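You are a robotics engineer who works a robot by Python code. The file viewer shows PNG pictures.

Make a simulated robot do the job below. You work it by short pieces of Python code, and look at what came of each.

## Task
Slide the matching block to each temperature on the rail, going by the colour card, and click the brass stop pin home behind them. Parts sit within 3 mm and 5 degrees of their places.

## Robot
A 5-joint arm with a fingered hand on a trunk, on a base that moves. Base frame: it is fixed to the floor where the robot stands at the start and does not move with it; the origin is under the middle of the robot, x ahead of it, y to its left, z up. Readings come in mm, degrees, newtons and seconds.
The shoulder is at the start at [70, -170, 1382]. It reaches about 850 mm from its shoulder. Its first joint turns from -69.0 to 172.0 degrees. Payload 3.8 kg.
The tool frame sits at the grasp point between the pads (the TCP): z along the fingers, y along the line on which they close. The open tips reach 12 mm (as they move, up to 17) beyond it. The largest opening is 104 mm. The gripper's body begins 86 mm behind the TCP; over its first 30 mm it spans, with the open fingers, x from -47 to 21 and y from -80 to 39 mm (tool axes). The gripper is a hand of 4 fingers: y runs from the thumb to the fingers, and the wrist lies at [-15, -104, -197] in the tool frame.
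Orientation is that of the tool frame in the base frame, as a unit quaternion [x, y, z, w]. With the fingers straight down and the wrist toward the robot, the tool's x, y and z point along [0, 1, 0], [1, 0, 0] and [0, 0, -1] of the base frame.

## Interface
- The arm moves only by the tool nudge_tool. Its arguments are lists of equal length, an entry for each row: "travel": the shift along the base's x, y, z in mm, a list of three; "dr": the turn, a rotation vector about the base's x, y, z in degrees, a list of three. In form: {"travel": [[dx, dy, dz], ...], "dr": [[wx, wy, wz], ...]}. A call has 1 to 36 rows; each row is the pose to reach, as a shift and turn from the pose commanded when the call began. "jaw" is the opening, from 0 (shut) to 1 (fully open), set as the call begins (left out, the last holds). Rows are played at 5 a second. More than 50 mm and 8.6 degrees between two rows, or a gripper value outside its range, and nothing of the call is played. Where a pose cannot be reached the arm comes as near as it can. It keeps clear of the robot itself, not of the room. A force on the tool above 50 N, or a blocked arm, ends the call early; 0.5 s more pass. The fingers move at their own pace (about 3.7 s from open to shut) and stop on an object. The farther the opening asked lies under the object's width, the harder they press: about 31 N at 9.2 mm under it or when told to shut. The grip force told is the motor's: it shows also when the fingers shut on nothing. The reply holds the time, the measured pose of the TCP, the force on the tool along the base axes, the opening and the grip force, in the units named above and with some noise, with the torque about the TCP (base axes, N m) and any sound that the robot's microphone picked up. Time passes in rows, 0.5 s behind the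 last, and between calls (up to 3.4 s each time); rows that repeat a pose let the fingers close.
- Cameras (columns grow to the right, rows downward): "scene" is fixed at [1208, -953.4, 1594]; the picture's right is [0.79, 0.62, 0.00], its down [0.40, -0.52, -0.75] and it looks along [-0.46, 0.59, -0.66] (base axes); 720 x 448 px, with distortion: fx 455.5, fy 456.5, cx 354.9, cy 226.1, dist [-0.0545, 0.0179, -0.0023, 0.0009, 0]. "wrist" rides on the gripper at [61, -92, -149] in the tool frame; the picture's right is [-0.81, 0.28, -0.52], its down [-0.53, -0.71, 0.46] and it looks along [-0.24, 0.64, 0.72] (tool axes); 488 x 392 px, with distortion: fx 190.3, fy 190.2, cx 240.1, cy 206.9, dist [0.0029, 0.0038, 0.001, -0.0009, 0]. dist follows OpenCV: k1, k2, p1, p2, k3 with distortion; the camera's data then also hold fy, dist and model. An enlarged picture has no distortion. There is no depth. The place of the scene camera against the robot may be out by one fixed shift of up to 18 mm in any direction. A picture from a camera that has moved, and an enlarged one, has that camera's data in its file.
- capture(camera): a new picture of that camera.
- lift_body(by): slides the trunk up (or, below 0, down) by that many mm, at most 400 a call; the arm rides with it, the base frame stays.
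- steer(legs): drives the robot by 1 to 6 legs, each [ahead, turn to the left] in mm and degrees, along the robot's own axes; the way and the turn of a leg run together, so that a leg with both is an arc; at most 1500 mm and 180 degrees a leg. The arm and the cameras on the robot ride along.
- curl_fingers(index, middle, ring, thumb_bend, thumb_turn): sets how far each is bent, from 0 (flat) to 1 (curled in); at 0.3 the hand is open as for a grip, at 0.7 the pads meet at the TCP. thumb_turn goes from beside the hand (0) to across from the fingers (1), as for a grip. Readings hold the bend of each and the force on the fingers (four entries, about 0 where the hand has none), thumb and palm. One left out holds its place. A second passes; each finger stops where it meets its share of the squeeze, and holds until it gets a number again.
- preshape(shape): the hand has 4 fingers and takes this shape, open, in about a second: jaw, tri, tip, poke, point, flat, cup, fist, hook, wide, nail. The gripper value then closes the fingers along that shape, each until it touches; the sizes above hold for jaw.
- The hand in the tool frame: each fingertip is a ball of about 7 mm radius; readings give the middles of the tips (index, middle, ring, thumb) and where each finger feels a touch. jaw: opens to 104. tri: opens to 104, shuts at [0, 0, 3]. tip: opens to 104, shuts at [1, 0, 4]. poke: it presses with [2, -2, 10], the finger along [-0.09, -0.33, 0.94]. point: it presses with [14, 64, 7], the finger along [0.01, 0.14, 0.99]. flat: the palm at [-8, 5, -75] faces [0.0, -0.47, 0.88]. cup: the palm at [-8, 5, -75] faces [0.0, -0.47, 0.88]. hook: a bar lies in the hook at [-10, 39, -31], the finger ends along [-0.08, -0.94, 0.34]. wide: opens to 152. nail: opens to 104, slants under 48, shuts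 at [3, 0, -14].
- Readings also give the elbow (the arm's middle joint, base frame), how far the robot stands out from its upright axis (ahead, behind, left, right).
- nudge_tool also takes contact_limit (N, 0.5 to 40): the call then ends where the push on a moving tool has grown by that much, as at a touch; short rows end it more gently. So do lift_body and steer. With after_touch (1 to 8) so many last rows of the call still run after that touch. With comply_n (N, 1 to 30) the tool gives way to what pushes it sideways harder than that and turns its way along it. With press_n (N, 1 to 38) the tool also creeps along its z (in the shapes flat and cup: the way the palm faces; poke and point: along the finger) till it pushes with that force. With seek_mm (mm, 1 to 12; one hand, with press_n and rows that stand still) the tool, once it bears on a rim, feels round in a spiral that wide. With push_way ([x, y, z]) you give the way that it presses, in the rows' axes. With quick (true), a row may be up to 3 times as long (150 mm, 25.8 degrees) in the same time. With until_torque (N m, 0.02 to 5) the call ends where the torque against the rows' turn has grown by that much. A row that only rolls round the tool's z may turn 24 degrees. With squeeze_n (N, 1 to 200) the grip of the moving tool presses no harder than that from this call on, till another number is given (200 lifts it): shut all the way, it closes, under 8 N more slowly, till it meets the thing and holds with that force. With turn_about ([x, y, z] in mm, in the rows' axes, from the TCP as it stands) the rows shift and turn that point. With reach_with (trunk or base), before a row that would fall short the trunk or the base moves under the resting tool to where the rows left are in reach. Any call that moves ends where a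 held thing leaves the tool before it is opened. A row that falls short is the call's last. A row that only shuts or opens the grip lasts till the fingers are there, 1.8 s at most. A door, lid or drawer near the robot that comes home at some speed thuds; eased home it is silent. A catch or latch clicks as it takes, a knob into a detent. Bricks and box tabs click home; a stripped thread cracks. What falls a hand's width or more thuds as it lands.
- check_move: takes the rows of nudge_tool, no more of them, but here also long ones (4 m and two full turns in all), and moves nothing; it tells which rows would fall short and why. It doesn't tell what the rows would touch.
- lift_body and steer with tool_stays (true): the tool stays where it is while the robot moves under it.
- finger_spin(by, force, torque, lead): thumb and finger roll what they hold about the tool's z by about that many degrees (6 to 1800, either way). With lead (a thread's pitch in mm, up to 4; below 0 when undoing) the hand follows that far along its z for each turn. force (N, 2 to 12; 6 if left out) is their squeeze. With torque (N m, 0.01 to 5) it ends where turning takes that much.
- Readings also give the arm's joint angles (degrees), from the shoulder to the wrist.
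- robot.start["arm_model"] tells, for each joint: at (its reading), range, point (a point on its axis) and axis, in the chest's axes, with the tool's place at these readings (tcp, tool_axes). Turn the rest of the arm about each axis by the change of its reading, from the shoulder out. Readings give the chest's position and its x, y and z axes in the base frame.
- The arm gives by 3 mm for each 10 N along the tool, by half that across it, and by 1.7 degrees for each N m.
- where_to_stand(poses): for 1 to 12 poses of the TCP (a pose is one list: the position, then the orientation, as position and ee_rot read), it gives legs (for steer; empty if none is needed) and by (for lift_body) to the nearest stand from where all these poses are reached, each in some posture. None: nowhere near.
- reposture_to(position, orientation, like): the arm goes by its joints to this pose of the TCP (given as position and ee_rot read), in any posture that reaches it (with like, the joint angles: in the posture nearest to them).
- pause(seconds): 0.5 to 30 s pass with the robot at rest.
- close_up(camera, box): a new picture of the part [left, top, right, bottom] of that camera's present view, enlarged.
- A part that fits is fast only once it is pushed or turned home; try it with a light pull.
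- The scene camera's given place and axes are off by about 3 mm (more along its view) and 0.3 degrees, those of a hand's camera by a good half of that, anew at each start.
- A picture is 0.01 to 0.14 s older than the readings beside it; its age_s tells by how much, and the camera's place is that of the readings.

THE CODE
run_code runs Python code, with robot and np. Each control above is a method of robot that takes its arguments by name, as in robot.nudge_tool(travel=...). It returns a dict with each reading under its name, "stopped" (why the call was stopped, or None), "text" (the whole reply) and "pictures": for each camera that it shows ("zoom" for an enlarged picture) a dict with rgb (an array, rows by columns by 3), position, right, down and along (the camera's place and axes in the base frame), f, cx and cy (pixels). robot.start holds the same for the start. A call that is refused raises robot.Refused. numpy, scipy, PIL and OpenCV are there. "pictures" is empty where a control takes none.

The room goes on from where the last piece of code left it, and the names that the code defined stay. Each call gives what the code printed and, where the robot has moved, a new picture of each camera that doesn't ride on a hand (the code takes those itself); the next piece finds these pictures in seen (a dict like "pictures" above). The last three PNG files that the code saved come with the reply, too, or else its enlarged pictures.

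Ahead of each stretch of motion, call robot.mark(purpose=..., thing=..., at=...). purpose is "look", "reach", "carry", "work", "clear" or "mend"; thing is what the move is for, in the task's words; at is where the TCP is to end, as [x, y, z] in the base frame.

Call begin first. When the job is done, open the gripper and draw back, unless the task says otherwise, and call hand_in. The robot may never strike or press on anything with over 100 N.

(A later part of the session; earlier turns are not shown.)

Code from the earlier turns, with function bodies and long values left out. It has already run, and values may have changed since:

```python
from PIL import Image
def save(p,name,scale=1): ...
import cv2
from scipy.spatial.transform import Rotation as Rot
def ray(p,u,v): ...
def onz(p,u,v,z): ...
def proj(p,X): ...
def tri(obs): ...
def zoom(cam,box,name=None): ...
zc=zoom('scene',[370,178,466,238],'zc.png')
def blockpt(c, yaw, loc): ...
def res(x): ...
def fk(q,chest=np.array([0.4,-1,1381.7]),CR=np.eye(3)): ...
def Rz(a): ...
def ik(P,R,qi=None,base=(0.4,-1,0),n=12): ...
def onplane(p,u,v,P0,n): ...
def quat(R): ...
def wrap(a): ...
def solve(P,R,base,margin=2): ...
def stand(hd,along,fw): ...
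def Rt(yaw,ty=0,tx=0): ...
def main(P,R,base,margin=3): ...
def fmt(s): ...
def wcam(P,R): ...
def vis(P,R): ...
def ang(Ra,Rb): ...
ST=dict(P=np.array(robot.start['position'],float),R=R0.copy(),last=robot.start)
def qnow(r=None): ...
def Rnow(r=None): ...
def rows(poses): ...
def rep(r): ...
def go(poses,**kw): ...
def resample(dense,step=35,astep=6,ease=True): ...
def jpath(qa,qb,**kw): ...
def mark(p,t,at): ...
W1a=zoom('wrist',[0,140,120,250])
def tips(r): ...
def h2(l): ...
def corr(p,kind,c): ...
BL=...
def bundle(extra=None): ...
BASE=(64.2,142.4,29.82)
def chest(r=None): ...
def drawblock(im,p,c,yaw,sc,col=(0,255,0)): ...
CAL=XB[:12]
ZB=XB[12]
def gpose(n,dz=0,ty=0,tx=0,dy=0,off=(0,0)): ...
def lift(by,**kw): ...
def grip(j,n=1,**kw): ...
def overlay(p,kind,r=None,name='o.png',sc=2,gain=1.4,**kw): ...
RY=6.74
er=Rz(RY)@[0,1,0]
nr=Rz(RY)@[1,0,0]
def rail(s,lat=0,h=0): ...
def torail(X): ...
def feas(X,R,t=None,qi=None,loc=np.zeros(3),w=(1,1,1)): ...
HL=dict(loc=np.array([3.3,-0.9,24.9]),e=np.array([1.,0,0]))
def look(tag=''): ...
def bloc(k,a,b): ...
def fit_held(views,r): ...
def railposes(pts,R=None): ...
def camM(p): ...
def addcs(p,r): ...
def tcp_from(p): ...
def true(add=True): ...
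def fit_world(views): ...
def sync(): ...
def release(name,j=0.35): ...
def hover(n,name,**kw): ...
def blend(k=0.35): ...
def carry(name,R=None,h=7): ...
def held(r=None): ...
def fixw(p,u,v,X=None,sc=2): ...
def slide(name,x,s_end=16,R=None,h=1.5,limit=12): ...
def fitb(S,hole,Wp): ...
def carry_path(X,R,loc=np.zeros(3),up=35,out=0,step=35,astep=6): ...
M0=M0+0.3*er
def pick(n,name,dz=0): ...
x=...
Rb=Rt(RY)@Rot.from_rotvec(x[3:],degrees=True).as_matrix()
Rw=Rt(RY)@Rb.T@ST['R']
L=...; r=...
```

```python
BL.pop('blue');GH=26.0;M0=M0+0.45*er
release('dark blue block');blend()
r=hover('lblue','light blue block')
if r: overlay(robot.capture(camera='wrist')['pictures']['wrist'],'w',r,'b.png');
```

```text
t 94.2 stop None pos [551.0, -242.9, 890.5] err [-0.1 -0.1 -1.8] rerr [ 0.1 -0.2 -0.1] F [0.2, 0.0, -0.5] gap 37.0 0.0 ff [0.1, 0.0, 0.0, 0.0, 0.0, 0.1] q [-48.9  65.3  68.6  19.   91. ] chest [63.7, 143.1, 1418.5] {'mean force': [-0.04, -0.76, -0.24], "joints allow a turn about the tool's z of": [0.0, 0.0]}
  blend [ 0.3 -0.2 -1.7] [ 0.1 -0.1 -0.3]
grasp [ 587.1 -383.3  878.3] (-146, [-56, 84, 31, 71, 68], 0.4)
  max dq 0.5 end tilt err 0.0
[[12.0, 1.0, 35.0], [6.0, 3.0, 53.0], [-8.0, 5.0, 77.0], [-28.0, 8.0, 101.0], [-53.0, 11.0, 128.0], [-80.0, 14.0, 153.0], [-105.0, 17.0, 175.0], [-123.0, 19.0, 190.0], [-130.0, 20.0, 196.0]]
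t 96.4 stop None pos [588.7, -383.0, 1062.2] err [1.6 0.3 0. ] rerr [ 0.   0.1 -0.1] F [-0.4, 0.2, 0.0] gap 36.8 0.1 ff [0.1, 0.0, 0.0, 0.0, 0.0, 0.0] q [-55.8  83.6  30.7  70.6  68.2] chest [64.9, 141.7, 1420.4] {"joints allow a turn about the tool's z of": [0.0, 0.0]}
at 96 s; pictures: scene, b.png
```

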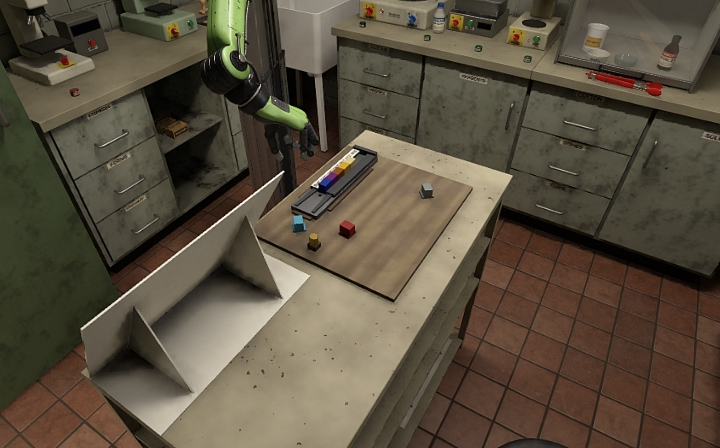

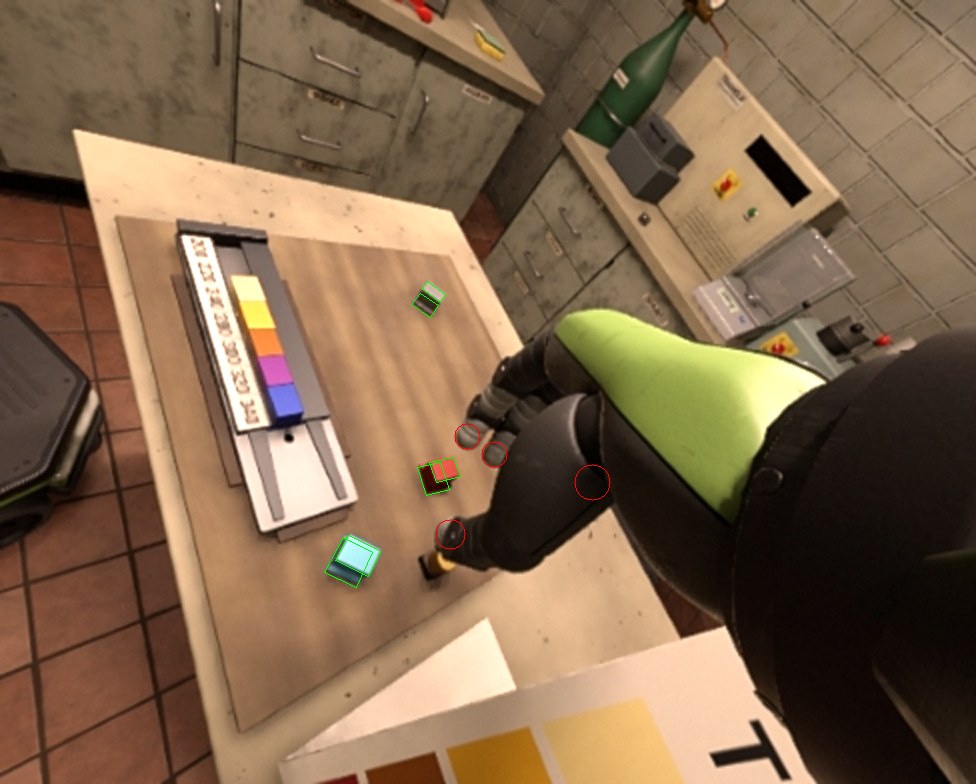

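```python
Wpin1=zoom('wrist',[150,220,250,300]);save(Wpin1,'c.png',2)
if pick('lblue','light blue block'): carry('light blue block')
L=look()
```

```text
blend [ 1.9 -0.2 -0. ] [ 0.1  0.1 -0.2]
t 98.9 stop None pos [587.2, -384.5, 879.2] err [-0.5 -1.1  0.9] rerr [ 0.2  0.3 -0.2] F [-0.6, -0.3, -0.1] gap 36.8 0.0 ff [0.0, 0.0, 0.1, 0.1, 0.0, 0.0] q [-55.8  83.7  30.3  71.1  68.5] chest [65.0, 142.2, 1235.4] {}
  trunk -146.16611536946152 -146.0
  blend [ 0.6 -0.1  0.7] [ 0.3  0.2 -0.1]
t 100.6 stop None pos [586.8, -383.1, 877.3] err [-1.2  0.3 -1.3] rerr [ 0.1  0.2 -0.1] F [0.5, -0.5, -0.1] gap 17.7 15.3 ff [7.3, 5.3, 0.1, 0.0, 12.8, 0.0] q [-55.8  83.6  30.5  71.   68.5] chest [64.8, 142.3, 1235.8] {'mean force': [-0.13, 0.11, 0.26], 'touch': [[8.2, 11.0, 4.7], [-9.1, 9.8, 3.5], None, [0.1, -12.2, 3.3]], "joints allow a turn about the tool's z of": [0.0, 0.0]}
loc [ 1.1 -1.  26.3] [[7.0, 14.4, 3.9], [-9.5, 15.4, 3.0], [-24.6, -6.7, -61.9], [-0.7, -17.1, 2.5]]
t 103.4 stop None pos [587.8, -385.1, 1076.6] err [-0.2 -1.7 -1.8] rerr [-0.1  0.   0.1] F [-0.3, 0.4, -2.3] gap 17.6 15.2 ff [7.8, 5.5, 0.1, 0.0, 13.3, 0.2] q [-55.8  83.5  30.6  70.8  68.1] chest [65.5, 142.2, 1436.1] {'touch': [[8.6, 10.2, 4.1], [-8.3, 10.6, 3.0], None, [-0.1, -11.4, 2.8]]}
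  trunk 53.588852363360445 54.0
  blend [ 0.4 -1.1 -2.2] [0.1 0.  0.1]
  max dq 0.6 end tilt err 0.6
[[-124.0, 18.0, 174.0], [-112.0, 15.0, 151.0], [-97.0, 12.0, 123.0], [-84.0, 8.0, 96.0], [-73.0, 6.0, 70.0], [-64.0, 3.0, 48.0], [-57.0, 1.0, 28.0], [-54.0, 0.0, 13.0], [-54.0, -0.0, 7.0]]
t 106.0 stop None pos [560.0, -310.6, 899.5] err [0.9 0.3 0.3] rerr [0.  0.2 0. ] F [0.2, -0.6, -2.1] gap 17.6 15.0 ff [7.7, 5.5, 0.1, 0.0, 13.4, 0.0] q [-48.4  65.4  65.2   9.3  83.2] chest [65.2, 142.4, 1436.0] {'touch': [[8.8, 10.1, 4.2], [-9.3, 9.9, 2.7], None, [0.0, -12.1, 3.1]], "joints allow a turn about the tool's z of": [0.0, 0.0]}
  blend [ 0.6  0.1 -0.1] [-0.2  0.1  0.1]
held [-54.    0.2   7. ] -0.0
at 106 s; pictures: scene, c.png, a.png, b.png
```

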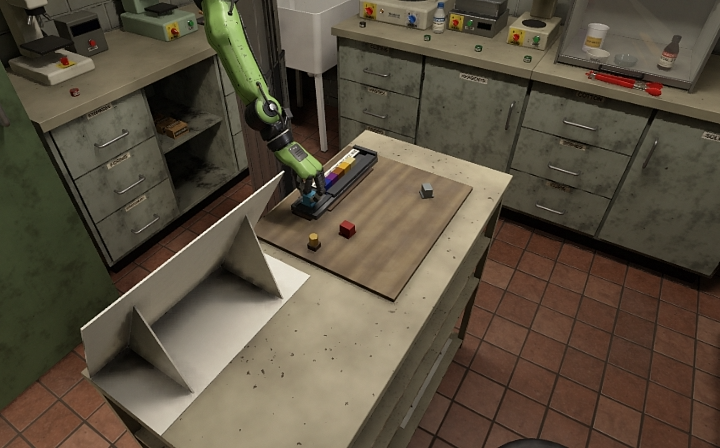

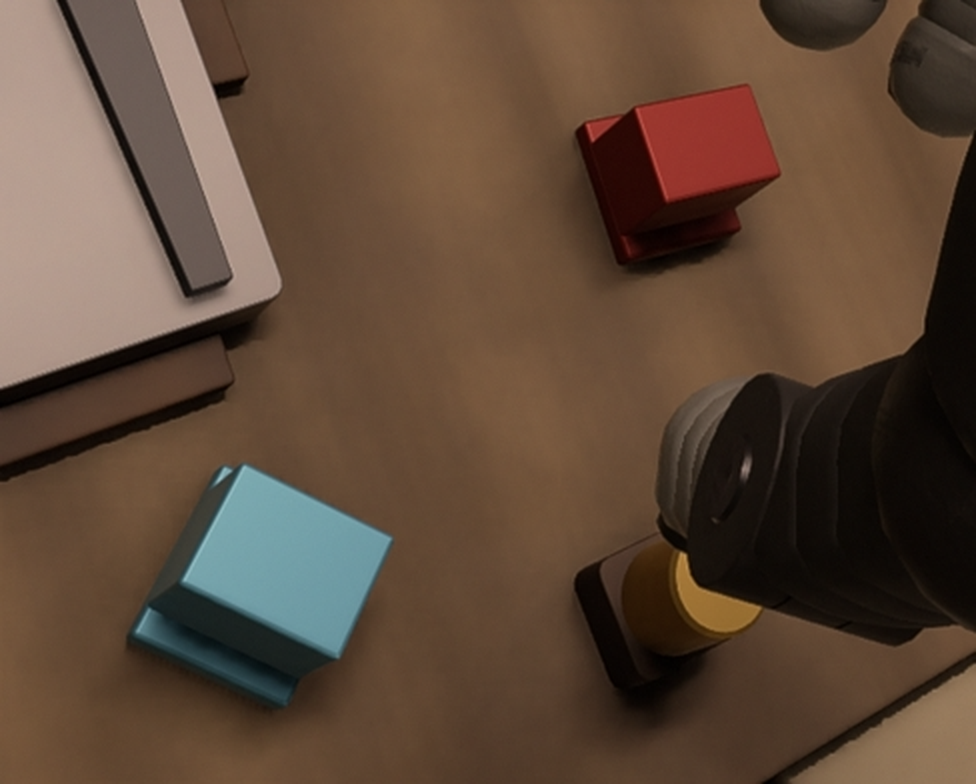

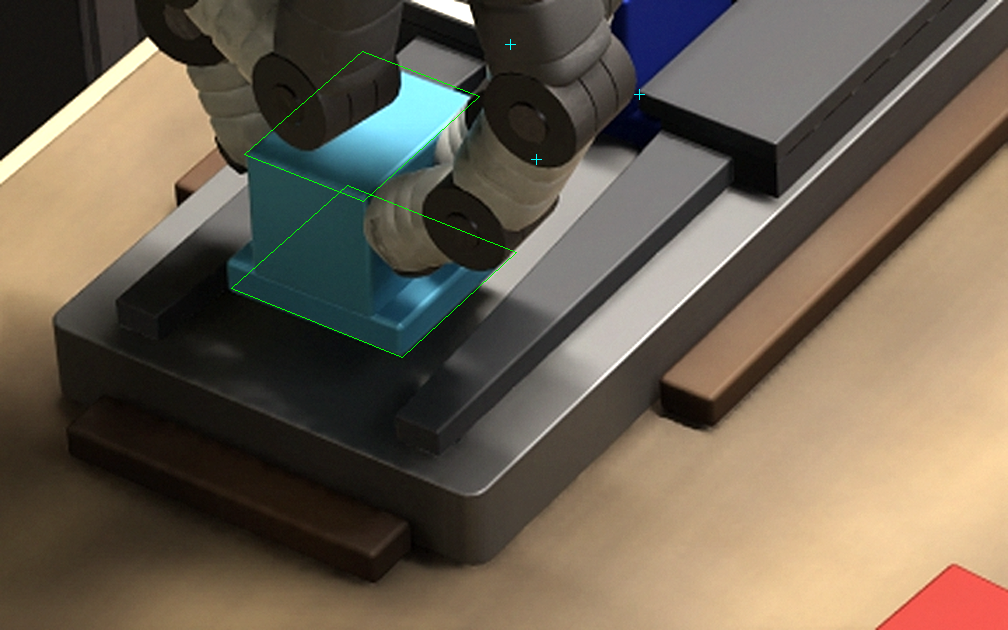

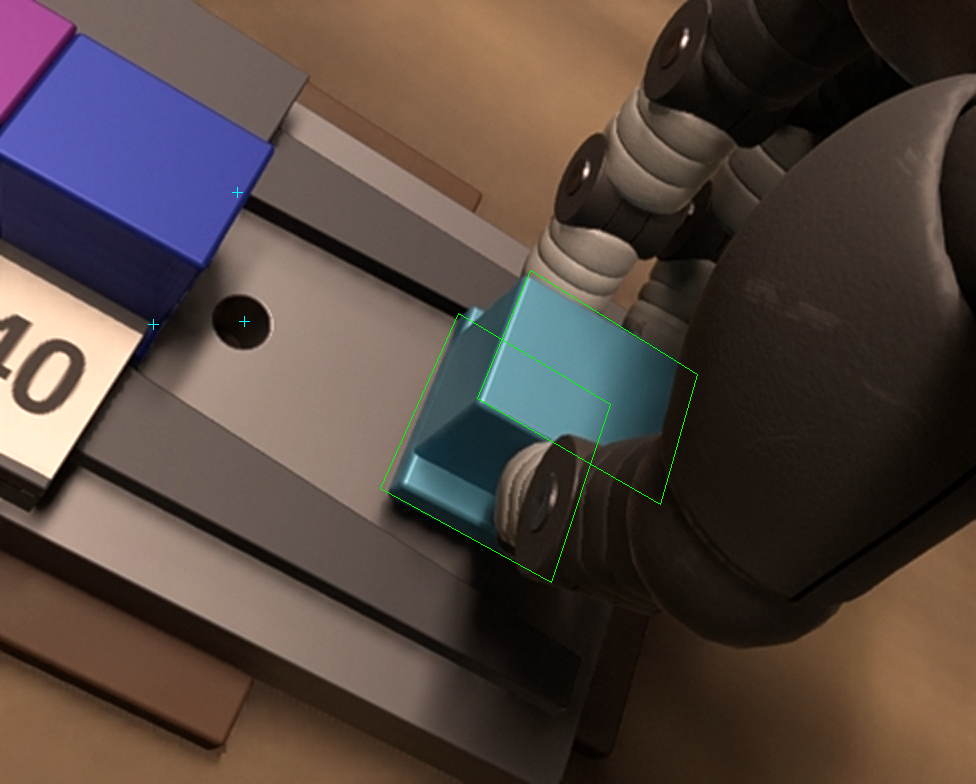

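```python
x=fitb([(244,155),(361,201),(472,97),(228,288),(400,357)],(242.5,322),[(530,274),(480,402),(388,494),(474,306)])
if abs(x[2]-7)<1.8 and abs(x[1])<2.2:
    r=slide('light blue block',x,h=1.2)
    L=look()
```

```text
[-54.9   0.    7.5   0.2  -0.4  -0.9] 0.6491009641249352
t 109.6 stop None pos [551.7, -240.8, 891.6] err [ 0.1  0.7 -1.7] rerr [-0.2  0.2  0.2] F [0.3, -2.9, -1.0] gap 16.5 14.7 ff [8.1, 5.7, 0.0, 0.1, 14.0, 0.1] q [-50.3  65.9  80.5  -4.9  83.9] chest [64.8, 141.6, 1435.2] {'touch': [[8.5, 9.8, 4.5], [-9.2, 10.0, 4.1], None, [0.0, -12.4, 2.3]], "joints allow a turn about the tool's z of": [0.0, 0.0]}
[-0.01, -0.02, 0.02]
held [16.   0.   1.2] 0.2
at 110 s; pictures: scene, a.png, b.png
```

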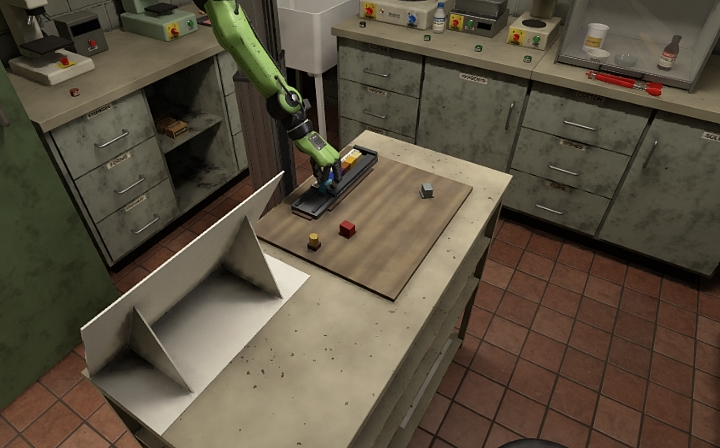

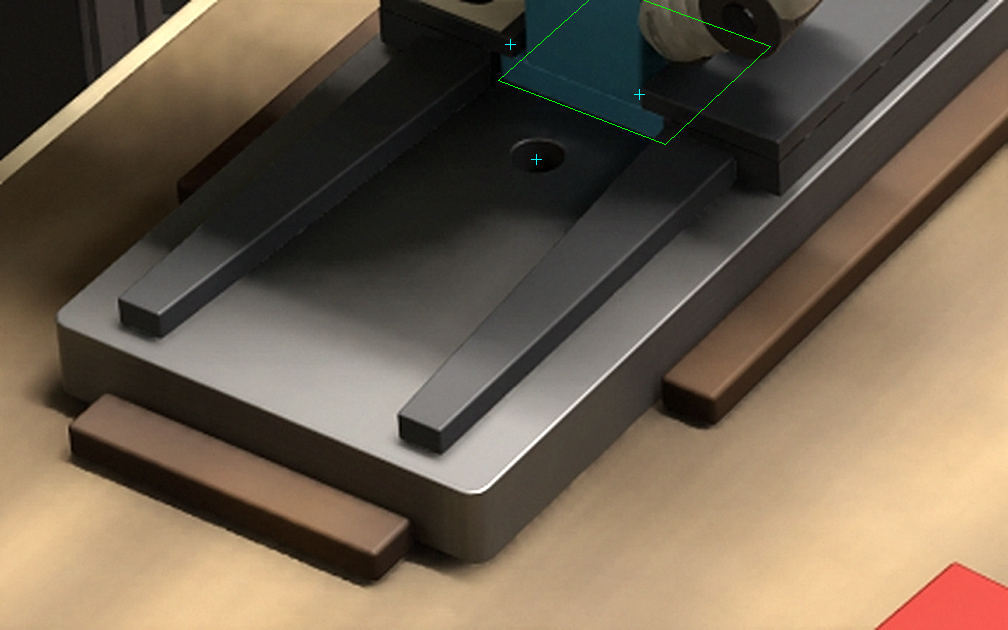

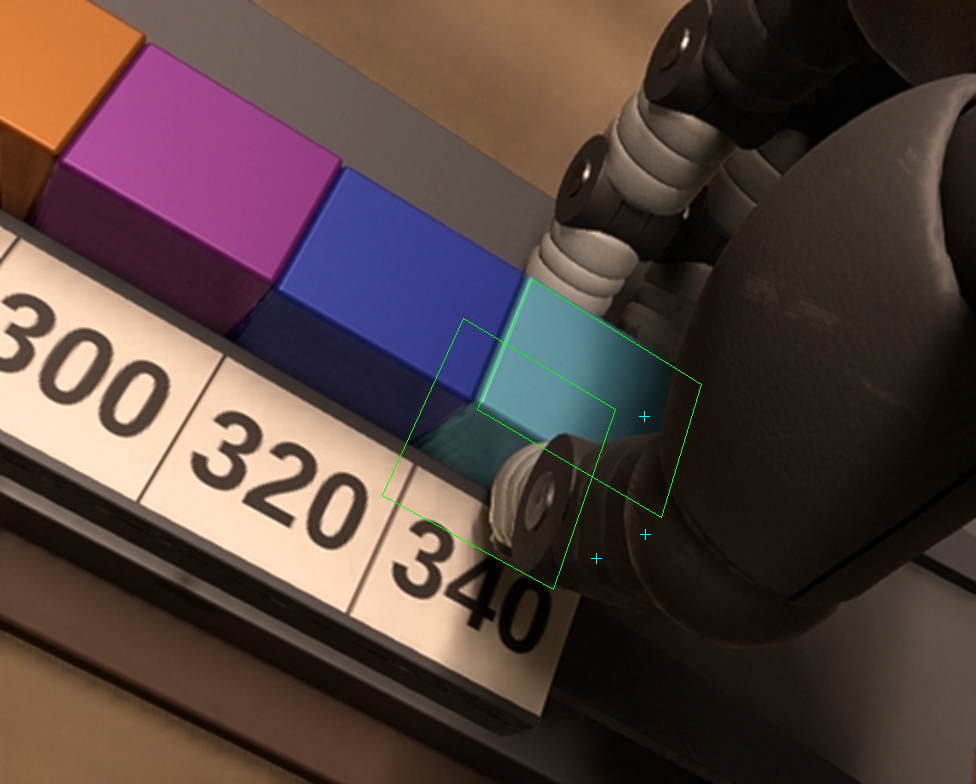

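```python
BL.pop('lblue');M0=M0+0.55*er
def shift_of(pold,pnew,roi,z):
    x0,y0,x1,y1=roi;g=lambda p:cv2.GaussianBlur(p['rgb'].astype(np.float32),(0,0),1)
    m=cv2.matchTemplate(g(pnew),g(pold)[y0:y1,x0:x1],cv2.TM_CCOEFF_NORMED);_,v,_,l=cv2.minMaxLoc(m)
    c=((x1-x0)/2,(y1-y0)/2)
    return onz(corr(pnew,'s',CAL),l[0]+c[0],l[1]+c[1],z)-onz(corr(pold,'s',CAL),x0+c[0],y0+c[1],z),v
zc2=zoom('scene',[370,178,466,238]);d,v=shift_of(zc,zc2,(355,30,485,160),870);print(d,v)
assert np.linalg.norm(d)<4
for n in('grey','red'):BL[n]=BL[n]+[d[0],d[1],0]
release('light blue block');blend()
r=hover('grey','grey block')
if r and not r['stopped'] and pick('grey','grey block'): carry('grey block')
L=look()
```

```text
[-0.1  1.4  0. ] 0.9994022846221924
t 111.0 stop None pos [552.2, -239.7, 891.7] err [ 0.6  1.8 -1.6] rerr [-0.1 -0.   0.3] F [-0.2, 0.7, 0.3] gap 36.0 0.1 ff [0.1, 0.1, 0.0, 0.0, 0.1, 0.0] q [-50.1  65.7  80.4  -4.9  83.7] chest [64.6, 141.4, 1435.0] {'mean force': [0.06, -0.92, -0.05], "joints allow a turn about the tool's z of": [0.0, 0.0]}
  blend [ 0.4  1.5 -1.1] [-0.2  0.   0.3]
grasp [760.  -78.2 878.3] (-206, [-49, 114, 72, 30, 100], 0.56)
  max dq 0.9 end tilt err 0.0
[[16.0, 4.0, 39.0], [22.0, 16.0, 59.0], [30.0, 31.0, 78.0], [40.0, 48.0, 99.0], [53.0, 70.0, 124.0], [69.0, 97.0, 151.0], [85.0, 123.0, 177.0], [101.0, 148.0, 201.0], [118.0, 175.0, 226.0], [135.0, 201.0, 249.0], [147.0, 219.0, 265.0], [152.0, 228.0, 272.0]]
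t 114.0 stop None pos [760.2, -78.3, 1137.6] err [ 0.2 -0.1 -0.2] rerr [ 0.2  0.2 -0.1] F [0.7, -0.1, 0.9] gap 35.8 0.1 ff [0.0, 0.1, 0.0, 0.1, 0.1, 0.0] q [-49.4 114.1  72.3  29.7 100. ] chest [64.6, 141.2, 1435.0] {"joints allow a turn about the tool's z of": [0.0, 0.0]}
  blend [ 0.8  0.4 -0.3] [ 0.2  0.1 -0.1]
t 117.4 stop None pos [760.5, -76.7, 879.6] err [0.2 1.4 1.3] rerr [ 0.1  0.1 -0.1] F [1.1, 0.7, 0.2] gap 35.8 0.1 ff [0.1, 0.0, 0.0, 0.0, 0.0, 0.1] q [-49.4 114.1  72.4  29.7 100. ] chest [64.2, 142.2, 1177.1] {}
  trunk -205.80800244994924 -206.0
  blend [0.2 1.4 1.3] [ 0.1 -0.  -0.1]
t 119.1 stop None pos [761.2, -77.2, 879.2] err [0.9 0.4 0.4] rerr [ 0.  -0.1 -0.1] F [0.1, 0.2, 0.6] gap 16.5 15.4 ff [7.5, 6.5, 0.0, 0.1, 13.8, 0.0] q [-49.4 114.   72.4  29.5  99.9] chest [64.6, 142.0, 1177.1] {'mean force': [0.12, -0.2, 0.0], 'touch': [[9.0, 9.6, 4.0], [-8.5, 10.1, 2.7], None, [0.1, -11.2, 2.9]], "joints allow a turn about the tool's z of": [0.0, 0.0]}
loc [ 0.3 -1.2 26.5] [[9.0, 14.8, 4.2], [-8.9, 15.3, 4.1], [-25.0, -6.7, -60.5], [-0.2, -16.7, 3.4]]
t 122.6 stop None pos [761.2, -77.7, 1136.7] err [ 0.9 -0.1 -1.8] rerr [0.2 0.1 0. ] F [-0.2, 0.1, -1.8] gap 16.5 14.5 ff [7.8, 6.4, 0.1, 0.0, 14.2, 0.1] q [-49.3 114.   72.2  29.9 100. ] chest [64.2, 142.4, 1435.3] {'touch': [[9.0, 9.3, 4.2], [-8.5, 9.8, 3.3], None, [-0.4, -12.3, 3.2]]}
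  trunk 53.914986899963935 54.0
  blend [ 1.5 -0.4 -1.6] [ 0.1  0.  -0. ]
  max dq 0.4 end tilt err 0.5
[[143.0, 218.0, 237.0], [126.0, 200.0, 220.0], [104.0, 177.0, 198.0], [82.0, 153.0, 176.0], [61.0, 131.0, 156.0], [39.0, 107.0, 133.0], [18.0, 84.0, 111.0], [-3.0, 60.0, 87.0], [-24.0, 36.0, 62.0], [-42.0, 15.0, 37.0], [-52.0, 2.0, 17.0], [-54.0, -0.0, 7.0]]
t 125.4 stop None pos [559.1, -310.3, 897.9] err [-0.1 -0.8 -1.5] rerr [-0.1 -0.1  0.2] F [-0.2, 0.4, -2.0] gap 16.8 14.2 ff [7.6, 6.7, 0.0, 0.0, 14.3, 0.1] q [-48.   64.8  65.1   9.2  82.4] chest [64.0, 141.9, 1437.3] {'touch': [[7.8, 10.2, 3.8], [-8.3, 9.9, 2.6], None, [0.4, -12.5, 2.7]], "joints allow a turn about the tool's z of": [0.0, 0.0]}
  blend [-0.3 -0.3 -1.7] [-0.1 -0.1  0.1]
held [-54.1  -0.1   6.4] -0.0
at 125 s; pictures: scene, a.png, b.png
```

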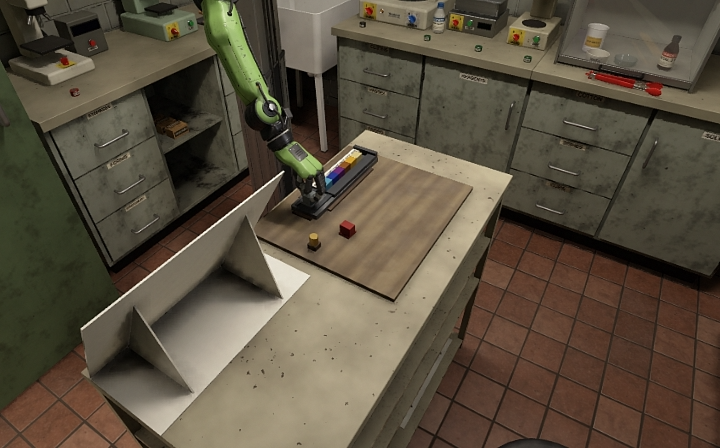

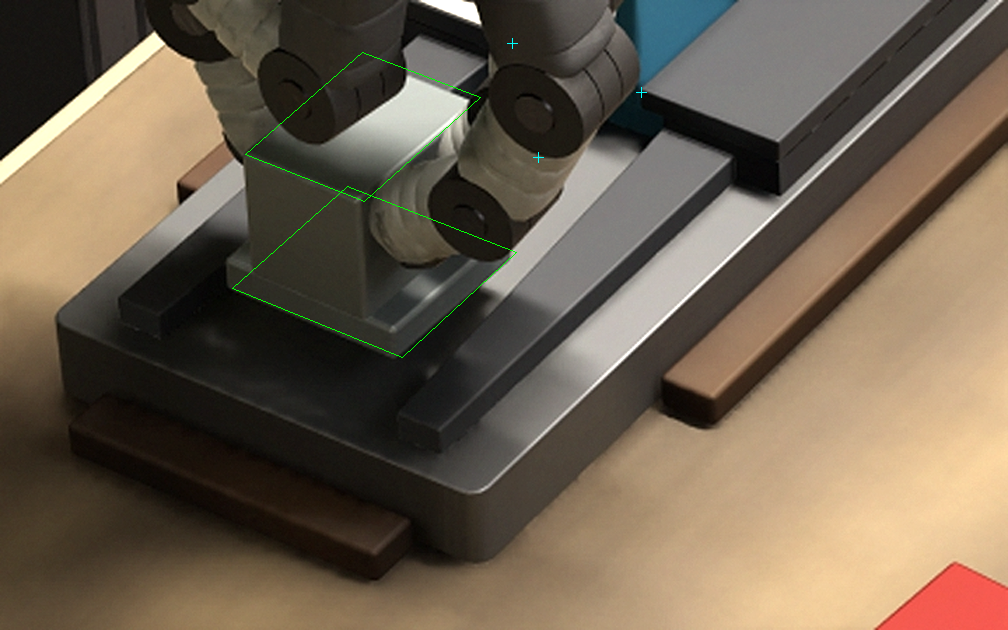

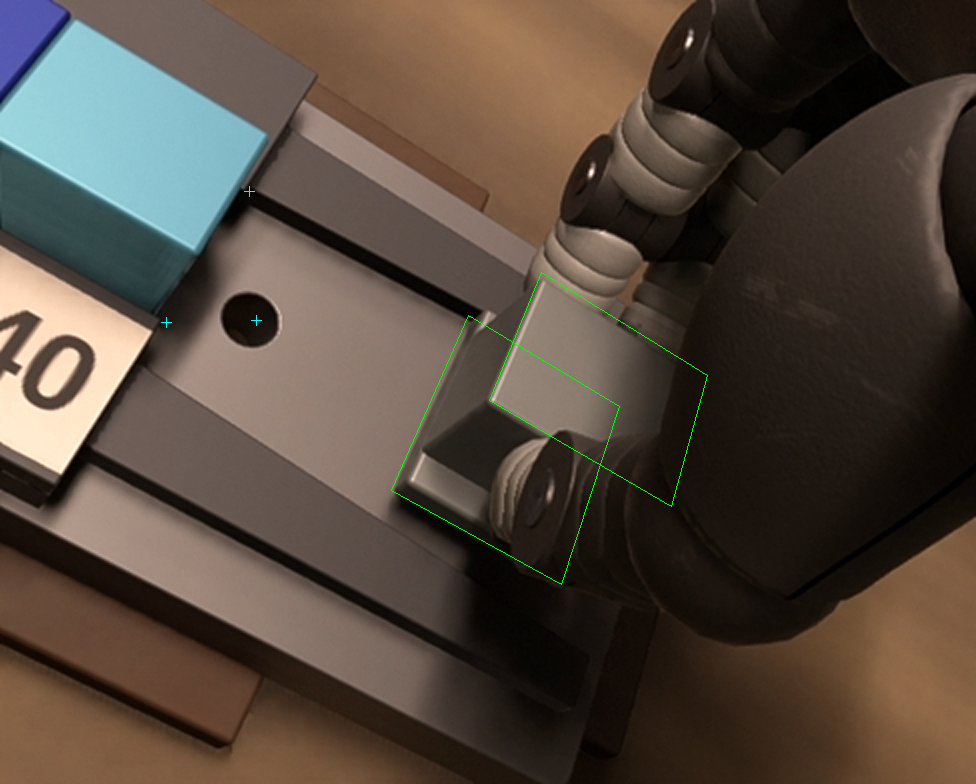

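```python
x=fitb([(243,154),(359,201),(471,98),(227,286),(395,356)],(251,319.5),[(542,276),(492,402),(397,494),(485,309)])
if abs(x[2]-7)<1.8 and abs(x[1])<2.2:
    r=slide('grey block',x,h=1.2,s_end=17.5,limit=9)
    L=look()
    pe=zoom('scene',[318,140,390,185],'c.png')
```

```text
[-55.3  -0.5   7.3   0.5  -0.4  -0.3] 0.5106798961794738
t 129.3 stop None pos [552.3, -237.7, 892.6] err [ 0.9  0.9 -0.9] rerr [-0.1 -0.2 -0.2] F [-0.4, -4.3, -1.0] gap 17.3 14.6 ff [7.4, 6.1, 0.0, 0.1, 14.8, 0.0] q [-49.5  64.8  80.5  -5.5  83. ] chest [64.8, 141.0, 1437.1] {'touch': [[7.4, 9.7, 4.1], [-8.3, 9.7, 2.7], None, [-0.8, -11.4, 3.0]], "joints allow a turn about the tool's z of": [20.0, 0.0]}
[0.0, 0.0, -0.04]
held [17.5  0.   1.2] 0.2
at 129 s; pictures: scene, a.png, b.png, c.png
```

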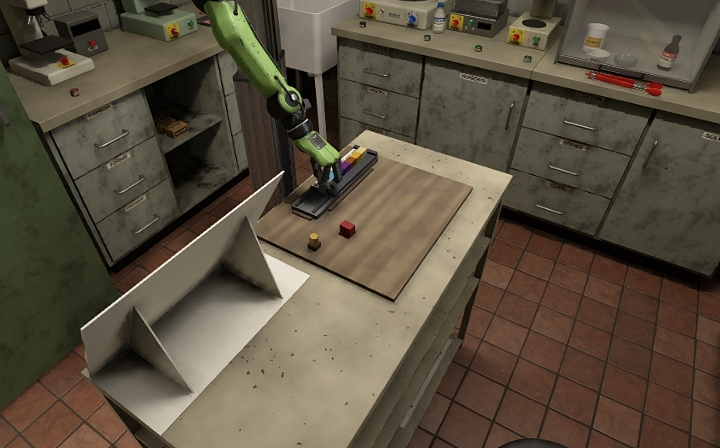

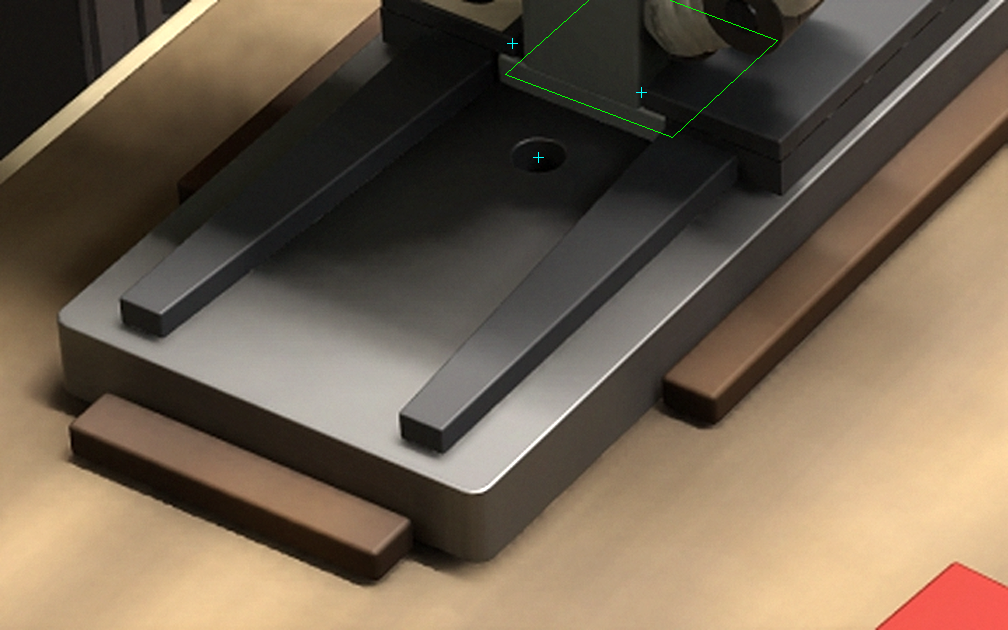

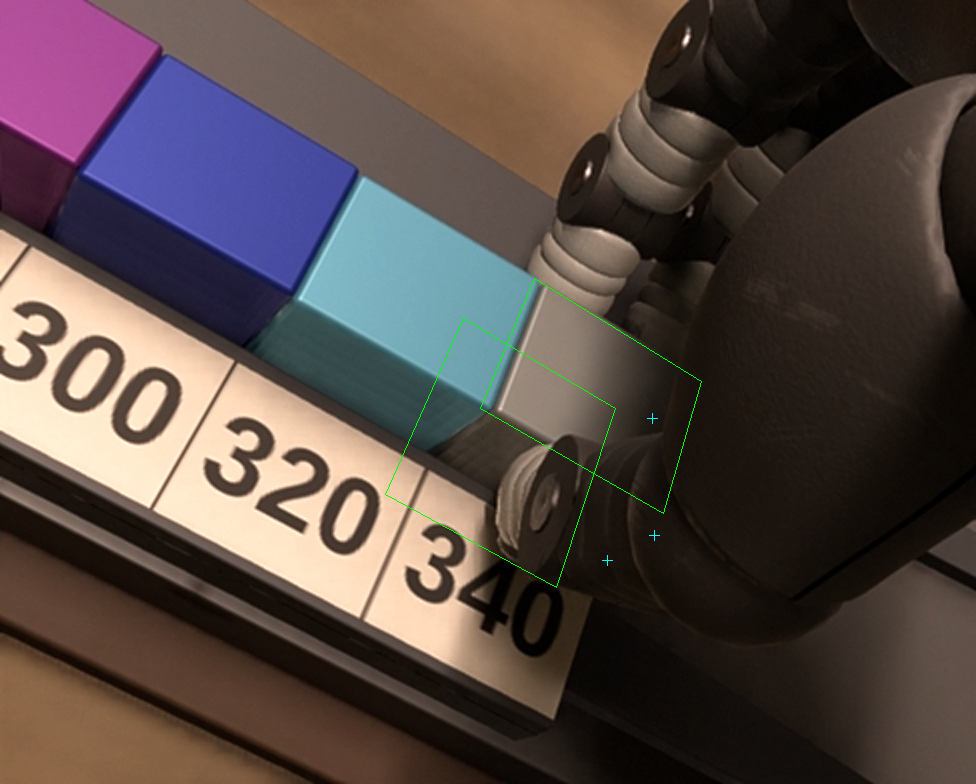

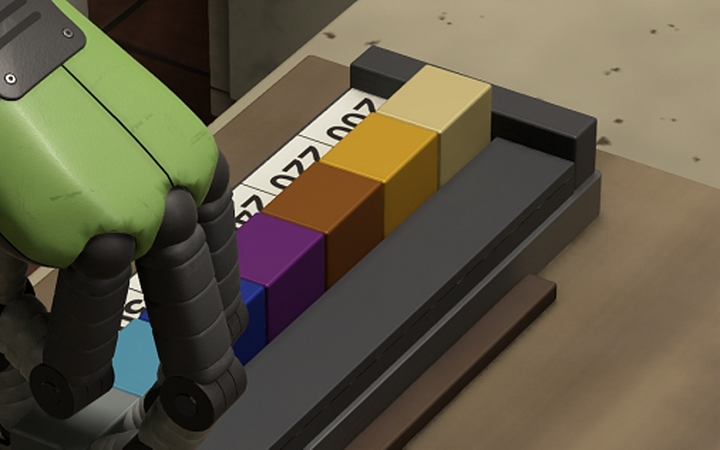

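```python
q=corr(pe,'s',CAL)
print('lip end',torail(onz(q,497,137,876.2)),torail(onz(q,576,161,876.2)))
print('block corners',[torail(onz(q,u,v,893.3)) for u,v in[(491,84),(439,133),(384,183),(326,234),(265,286)]])
print('block at lip level',[torail(onz(q,u,v,876.2)) for u,v in[(491,141),(438,190),(383,240),(326,291)]])
print('label lines',[torail(onz(q,u,v,876.4)) for u,v in[(351,89),(297,135),(240,183)]])
q=corr(L[1],'w',CAL)
print('w lines',[torail(onz(q,u/2,v/2,876.4)) for u,v in[(28,247),(235,362),(427,470),(553,718)]])
print('w joints',[torail(onz(q,u/2,v/2,893.3)) for u,v in[(80,169),(296,297),(497,411)]])
zoom('scene',[345,140,385,165],'c.png');
save(zoom('wrist',[0,90,130,200]),'b.png',2)
```

```text
lip end [211.2  12.8  10.3] [212.1  38.3  10.3]
block corners [array([210.8,  10.6,  27.4]), array([180.9,  11.2,  27.4]), array([150.9,  11.3,  27.4]), array([121. ,  10.9,  27.4]), array([91.2, 10.2, 27.4])]
block at lip level [array([208.4,  12.4,  10.3]), array([178.5,  12.5,  10.3]), array([148.7,  12.4,  10.3]), array([119.1,  12.1,  10.3])]
label lines [array([210.9, -36.3,  10.5]), array([181.7, -36.5,  10.5]), array([151.9, -36.9,  10.5])]
w lines [array([ 91.1, -13.7,  10.5]), array([ 61. , -13.6,  10.5]), array([ 30.5, -13.8,  10.5]), array([  0.6, -35.8,  10.5])]
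w joints [array([90.2, -9.4, 27.4]), array([60. , -9.7, 27.4]), array([29.6, -9.4, 27.4])]
at 129 s; pictures: c.png, b.png
```

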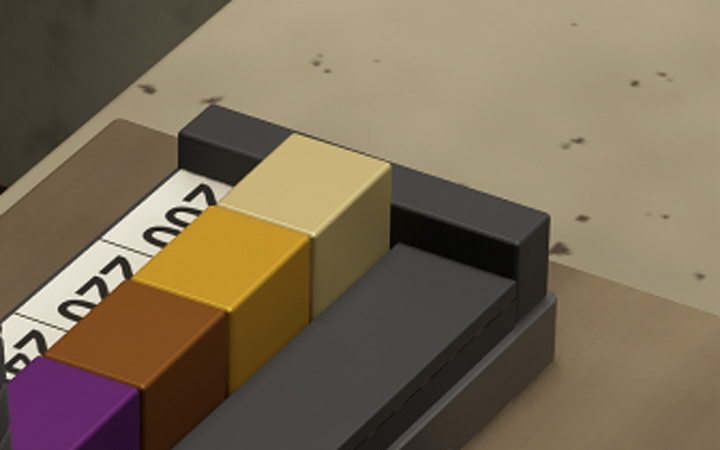

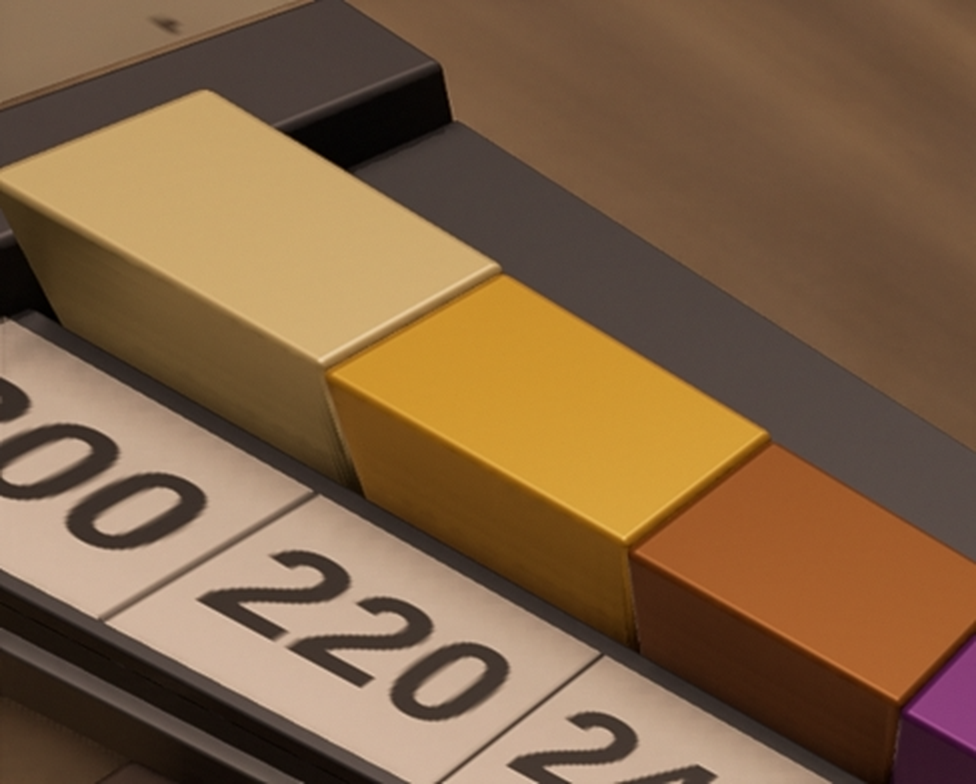

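```python
pw=zoom('wrist',[0,90,130,200]);q=corr(pw,'w',CAL)
print('lip corner',torail(onz(q,33/2,311/2,876.2)),'lines',[torail(onz(q,u/2,v/2,876.4)) for u,v in[(316,493),(601,655)]])
print('tops',[torail(onz(q,u/2,v/2,893.3)) for u,v in[(-5,175),(205,88),(324,366),(503,272),(629,545),(772,441)]])
print('edges',[torail(onplane(q,u/2,v/2,rail(0,-10.5),nr)) for u,v in[(62,326),(362,492),(637,646)]])
zp=zoom('scene',[284,222,344,260],'a.png')
```

```text
lip corner [210.8 -10.7  10.3] lines [array([181.5, -13.1,  10.5]), array([151.3, -13.4,  10.5])]
tops [array([209.9,  -8.7,  27.4]), array([210.6,  12.1,  27.4]), array([180.8,  -8.7,  27.4]), array([180.6,  12. ,  27.4]), array([150.6,  -8.8,  27.4]), array([150.4,  11.6,  27.4])]
edges [array([208.4, -10.5,  10.1]), array([179.1, -10.5,  10.7]), array([149.6, -10.5,  10.9])]
at 129 s; pictures: a.png
```

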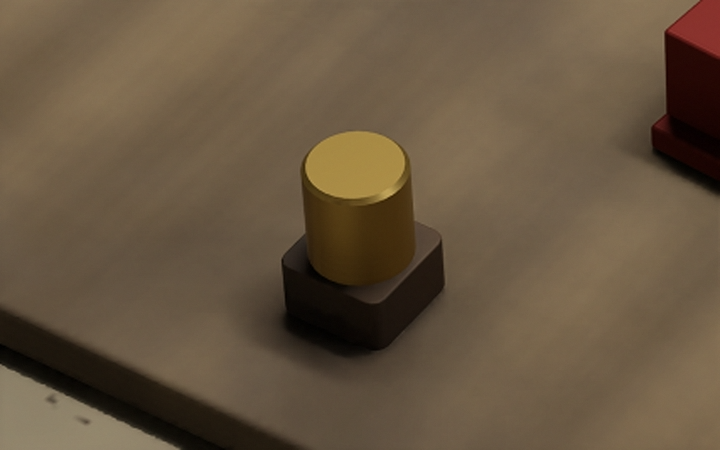

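```python
path=railposes([(s_,0,1.2) for s_ in(18.3,19.1,19.8)])
mark('work','grey block',path[-1][0]);keep=(ST['P'].copy(),ST['R'].copy())
r=go(path,contact_limit=4)
L=look()
pw=zoom('wrist',[0,90,130,200]);save(pw,'b.png',2)
pe2=zoom('scene',[318,140,390,185],'c.png')
print('blocks moved',shift_of(pe,pe2,(340,125,440,215),890),'rail moved',shift_of(pe,pe2,(540,95,620,215),880))
```

```text
t 130.2 stop None pos [550.7, -237.8, 892.0] err [-0.5 -1.5 -1.5] rerr [-0.1 -0.1 -0.2] F [0.9, -5.3, -0.7] gap 17.3 15.4 ff [7.8, 6.6, 0.1, 0.0, 14.5, 0.1] q [-49.6  64.9  80.8  -5.9  83.1] chest [64.8, 140.8, 1437.2] {'touch': [[8.3, 10.7, 4.5], [-9.2, 10.2, 3.4], None, [-0.5, -12.0, 4.0]], "joints allow a turn about the tool's z of": [20.0, 0.0]}
held [19.8  0.   1.2] 0.2
blocks moved (array([0., 0., 0.]), 0.9935259819030762) rail moved (array([0., 0., 0.]), 0.9998519420623779)
at 130 s; pictures: scene, a.png, b.png, c.png
```

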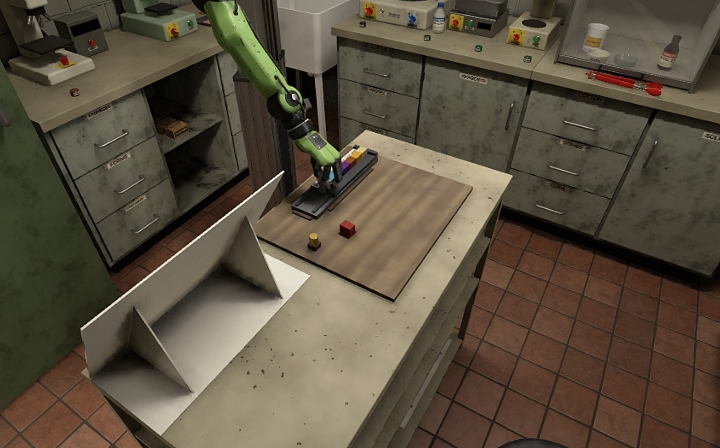

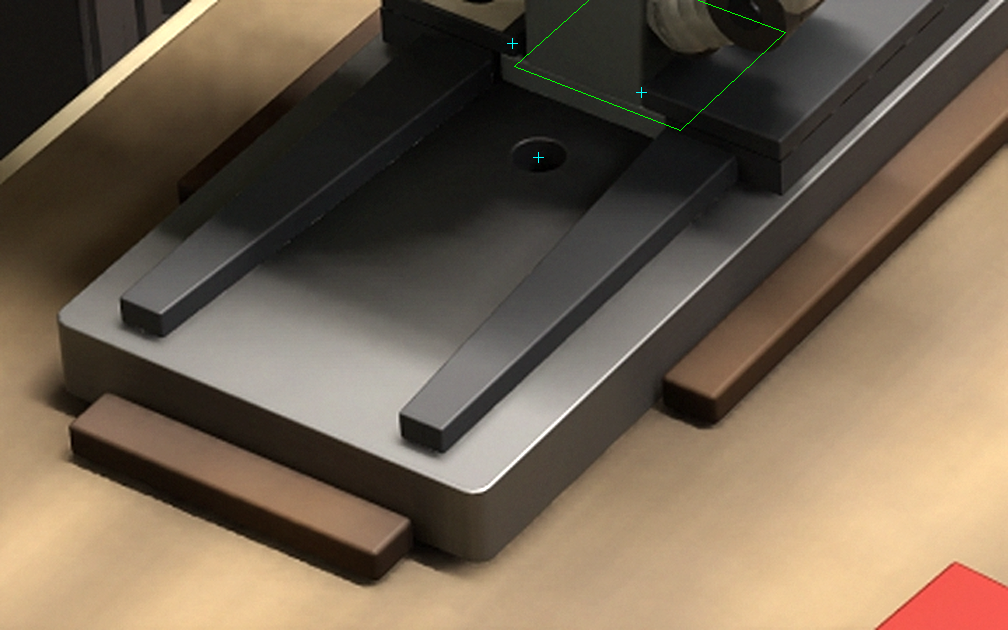

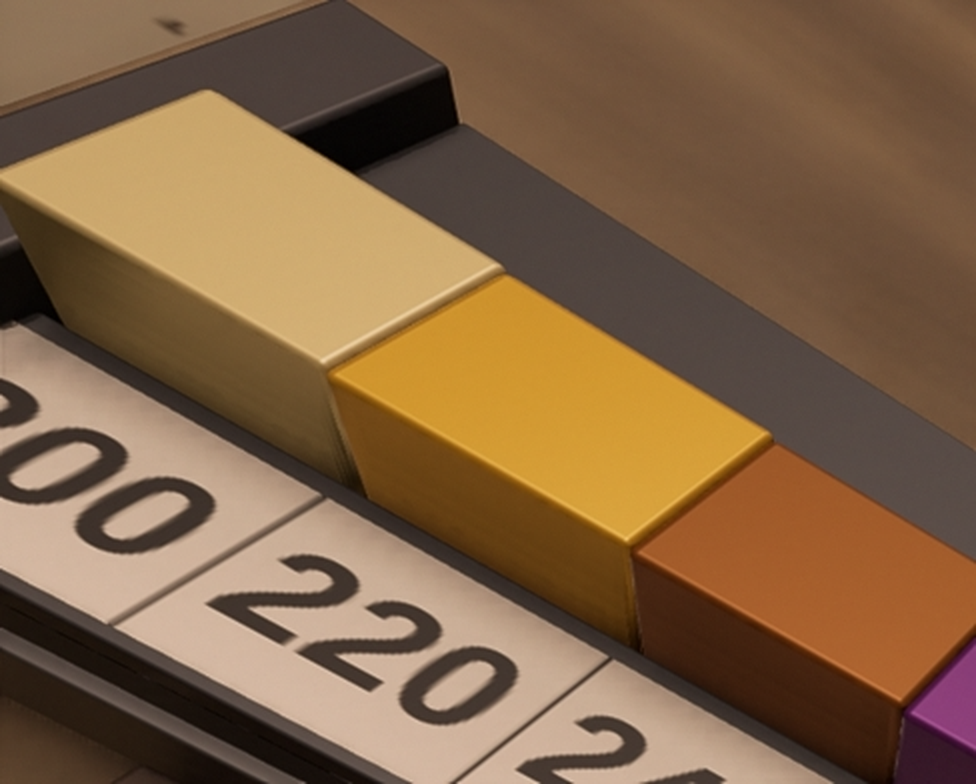

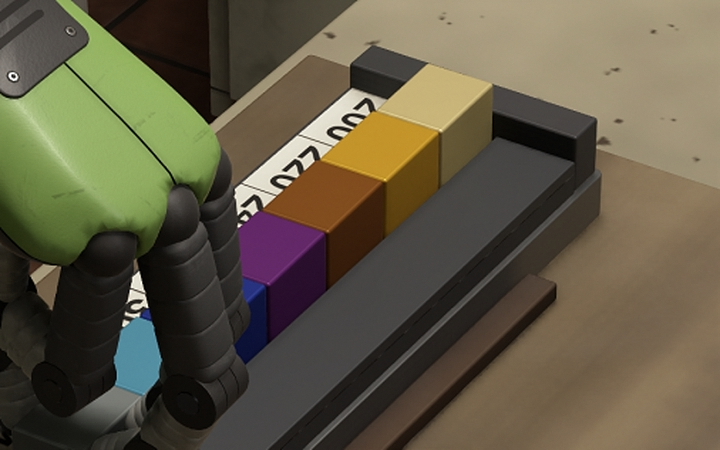

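```python
zp=zoom('scene',[284,222,344,260]);q=corr(zp,'s',CAL)
def circ(c,r,z,n=60): a=np.linspace(0,2*np.pi,n);return np.c_[c[0]+r*np.cos(a),c[1]+r*np.sin(a),np.full(n,z)]
# top face by colour
im=cv2.GaussianBlur(zp['rgb'],(0,0),1).astype(float);ref=im[160:168,352:360].mean((0,1))
mk=(np.linalg.norm(im-ref,axis=2)<35).astype(np.uint8);n_,lab=cv2.connectedComponents(cv2.morphologyEx(mk,cv2.MORPH_OPEN,np.ones((9,9))))
ct=max(cv2.findContours((lab==lab[164,356]).astype(np.uint8),cv2.RETR_EXTERNAL,cv2.CHAIN_APPROX_NONE)[0],key=len);el=cv2.fitEllipse(ct);print(el)
qw=dict(corr(Wpin1,'w',CAL));qw['position']=qw['position']+0.7*er
q1=dict(corr(W1a,'w',CAL));q1['position']=q1['position']+1.7*er
print(tri([(q,*el[0]),(qw,719/2,585/2)]),tri([(q,*el[0]),(q1,58/2,89/2)]))
print('holder bottom',[onz(q,u,v,ZB) for u,v in[(285,319),(385,353),(446,288)]])
PIN=tri([(q,*el[0]),(qw,719/2,585/2),(q1,58/2,89/2)])[0];PIN=onz(q,*el[0],PIN[2]);print(PIN)
outs=[]
for p,qq,cen in[(zp,q,(360,230)),(Wpin1,qw,(345,300)),(W1a,q1,(70,80))]:
    im=np.clip(cv2.resize(p['rgb'],None,fx=3,fy=3,interpolation=cv2.INTER_CUBIC)*1.8,0,255).astype(np.uint8)
    for r_,z in[(9,PIN[2]),(10,PIN[2]-22),(10,ZB)]:
        cv2.polylines(im,[((proj(qq,circ(PIN,r_,z))+.5)*3-.5).round().astype(int)],True,(0,255,0),1)
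    outs.append(cv2.getRectSubPix(im,(520 if p is zp else 400,720),(cen[0]*3.,cen[1]*3.)))
Image.fromarray(np.hstack(outs)).save('a.png')
```

```text
((355.9749755859375, 164.9025115966797), (67.14399719238281, 98.49524688720703), 90.03398132324219)
(array([ 660.1, -409.6,  887.6]), [0.75, 0.75]) (array([ 659.7, -407.8,  886.6]), [0.28, 0.28])
holder bottom [array([ 651.9, -423. ,  852.3]), array([ 673.4, -418. ,  852.3]), array([ 670.7, -397.1,  852.3])]
[ 659.7 -408.2  886.8]
at 130 s; pictures: a.png
```

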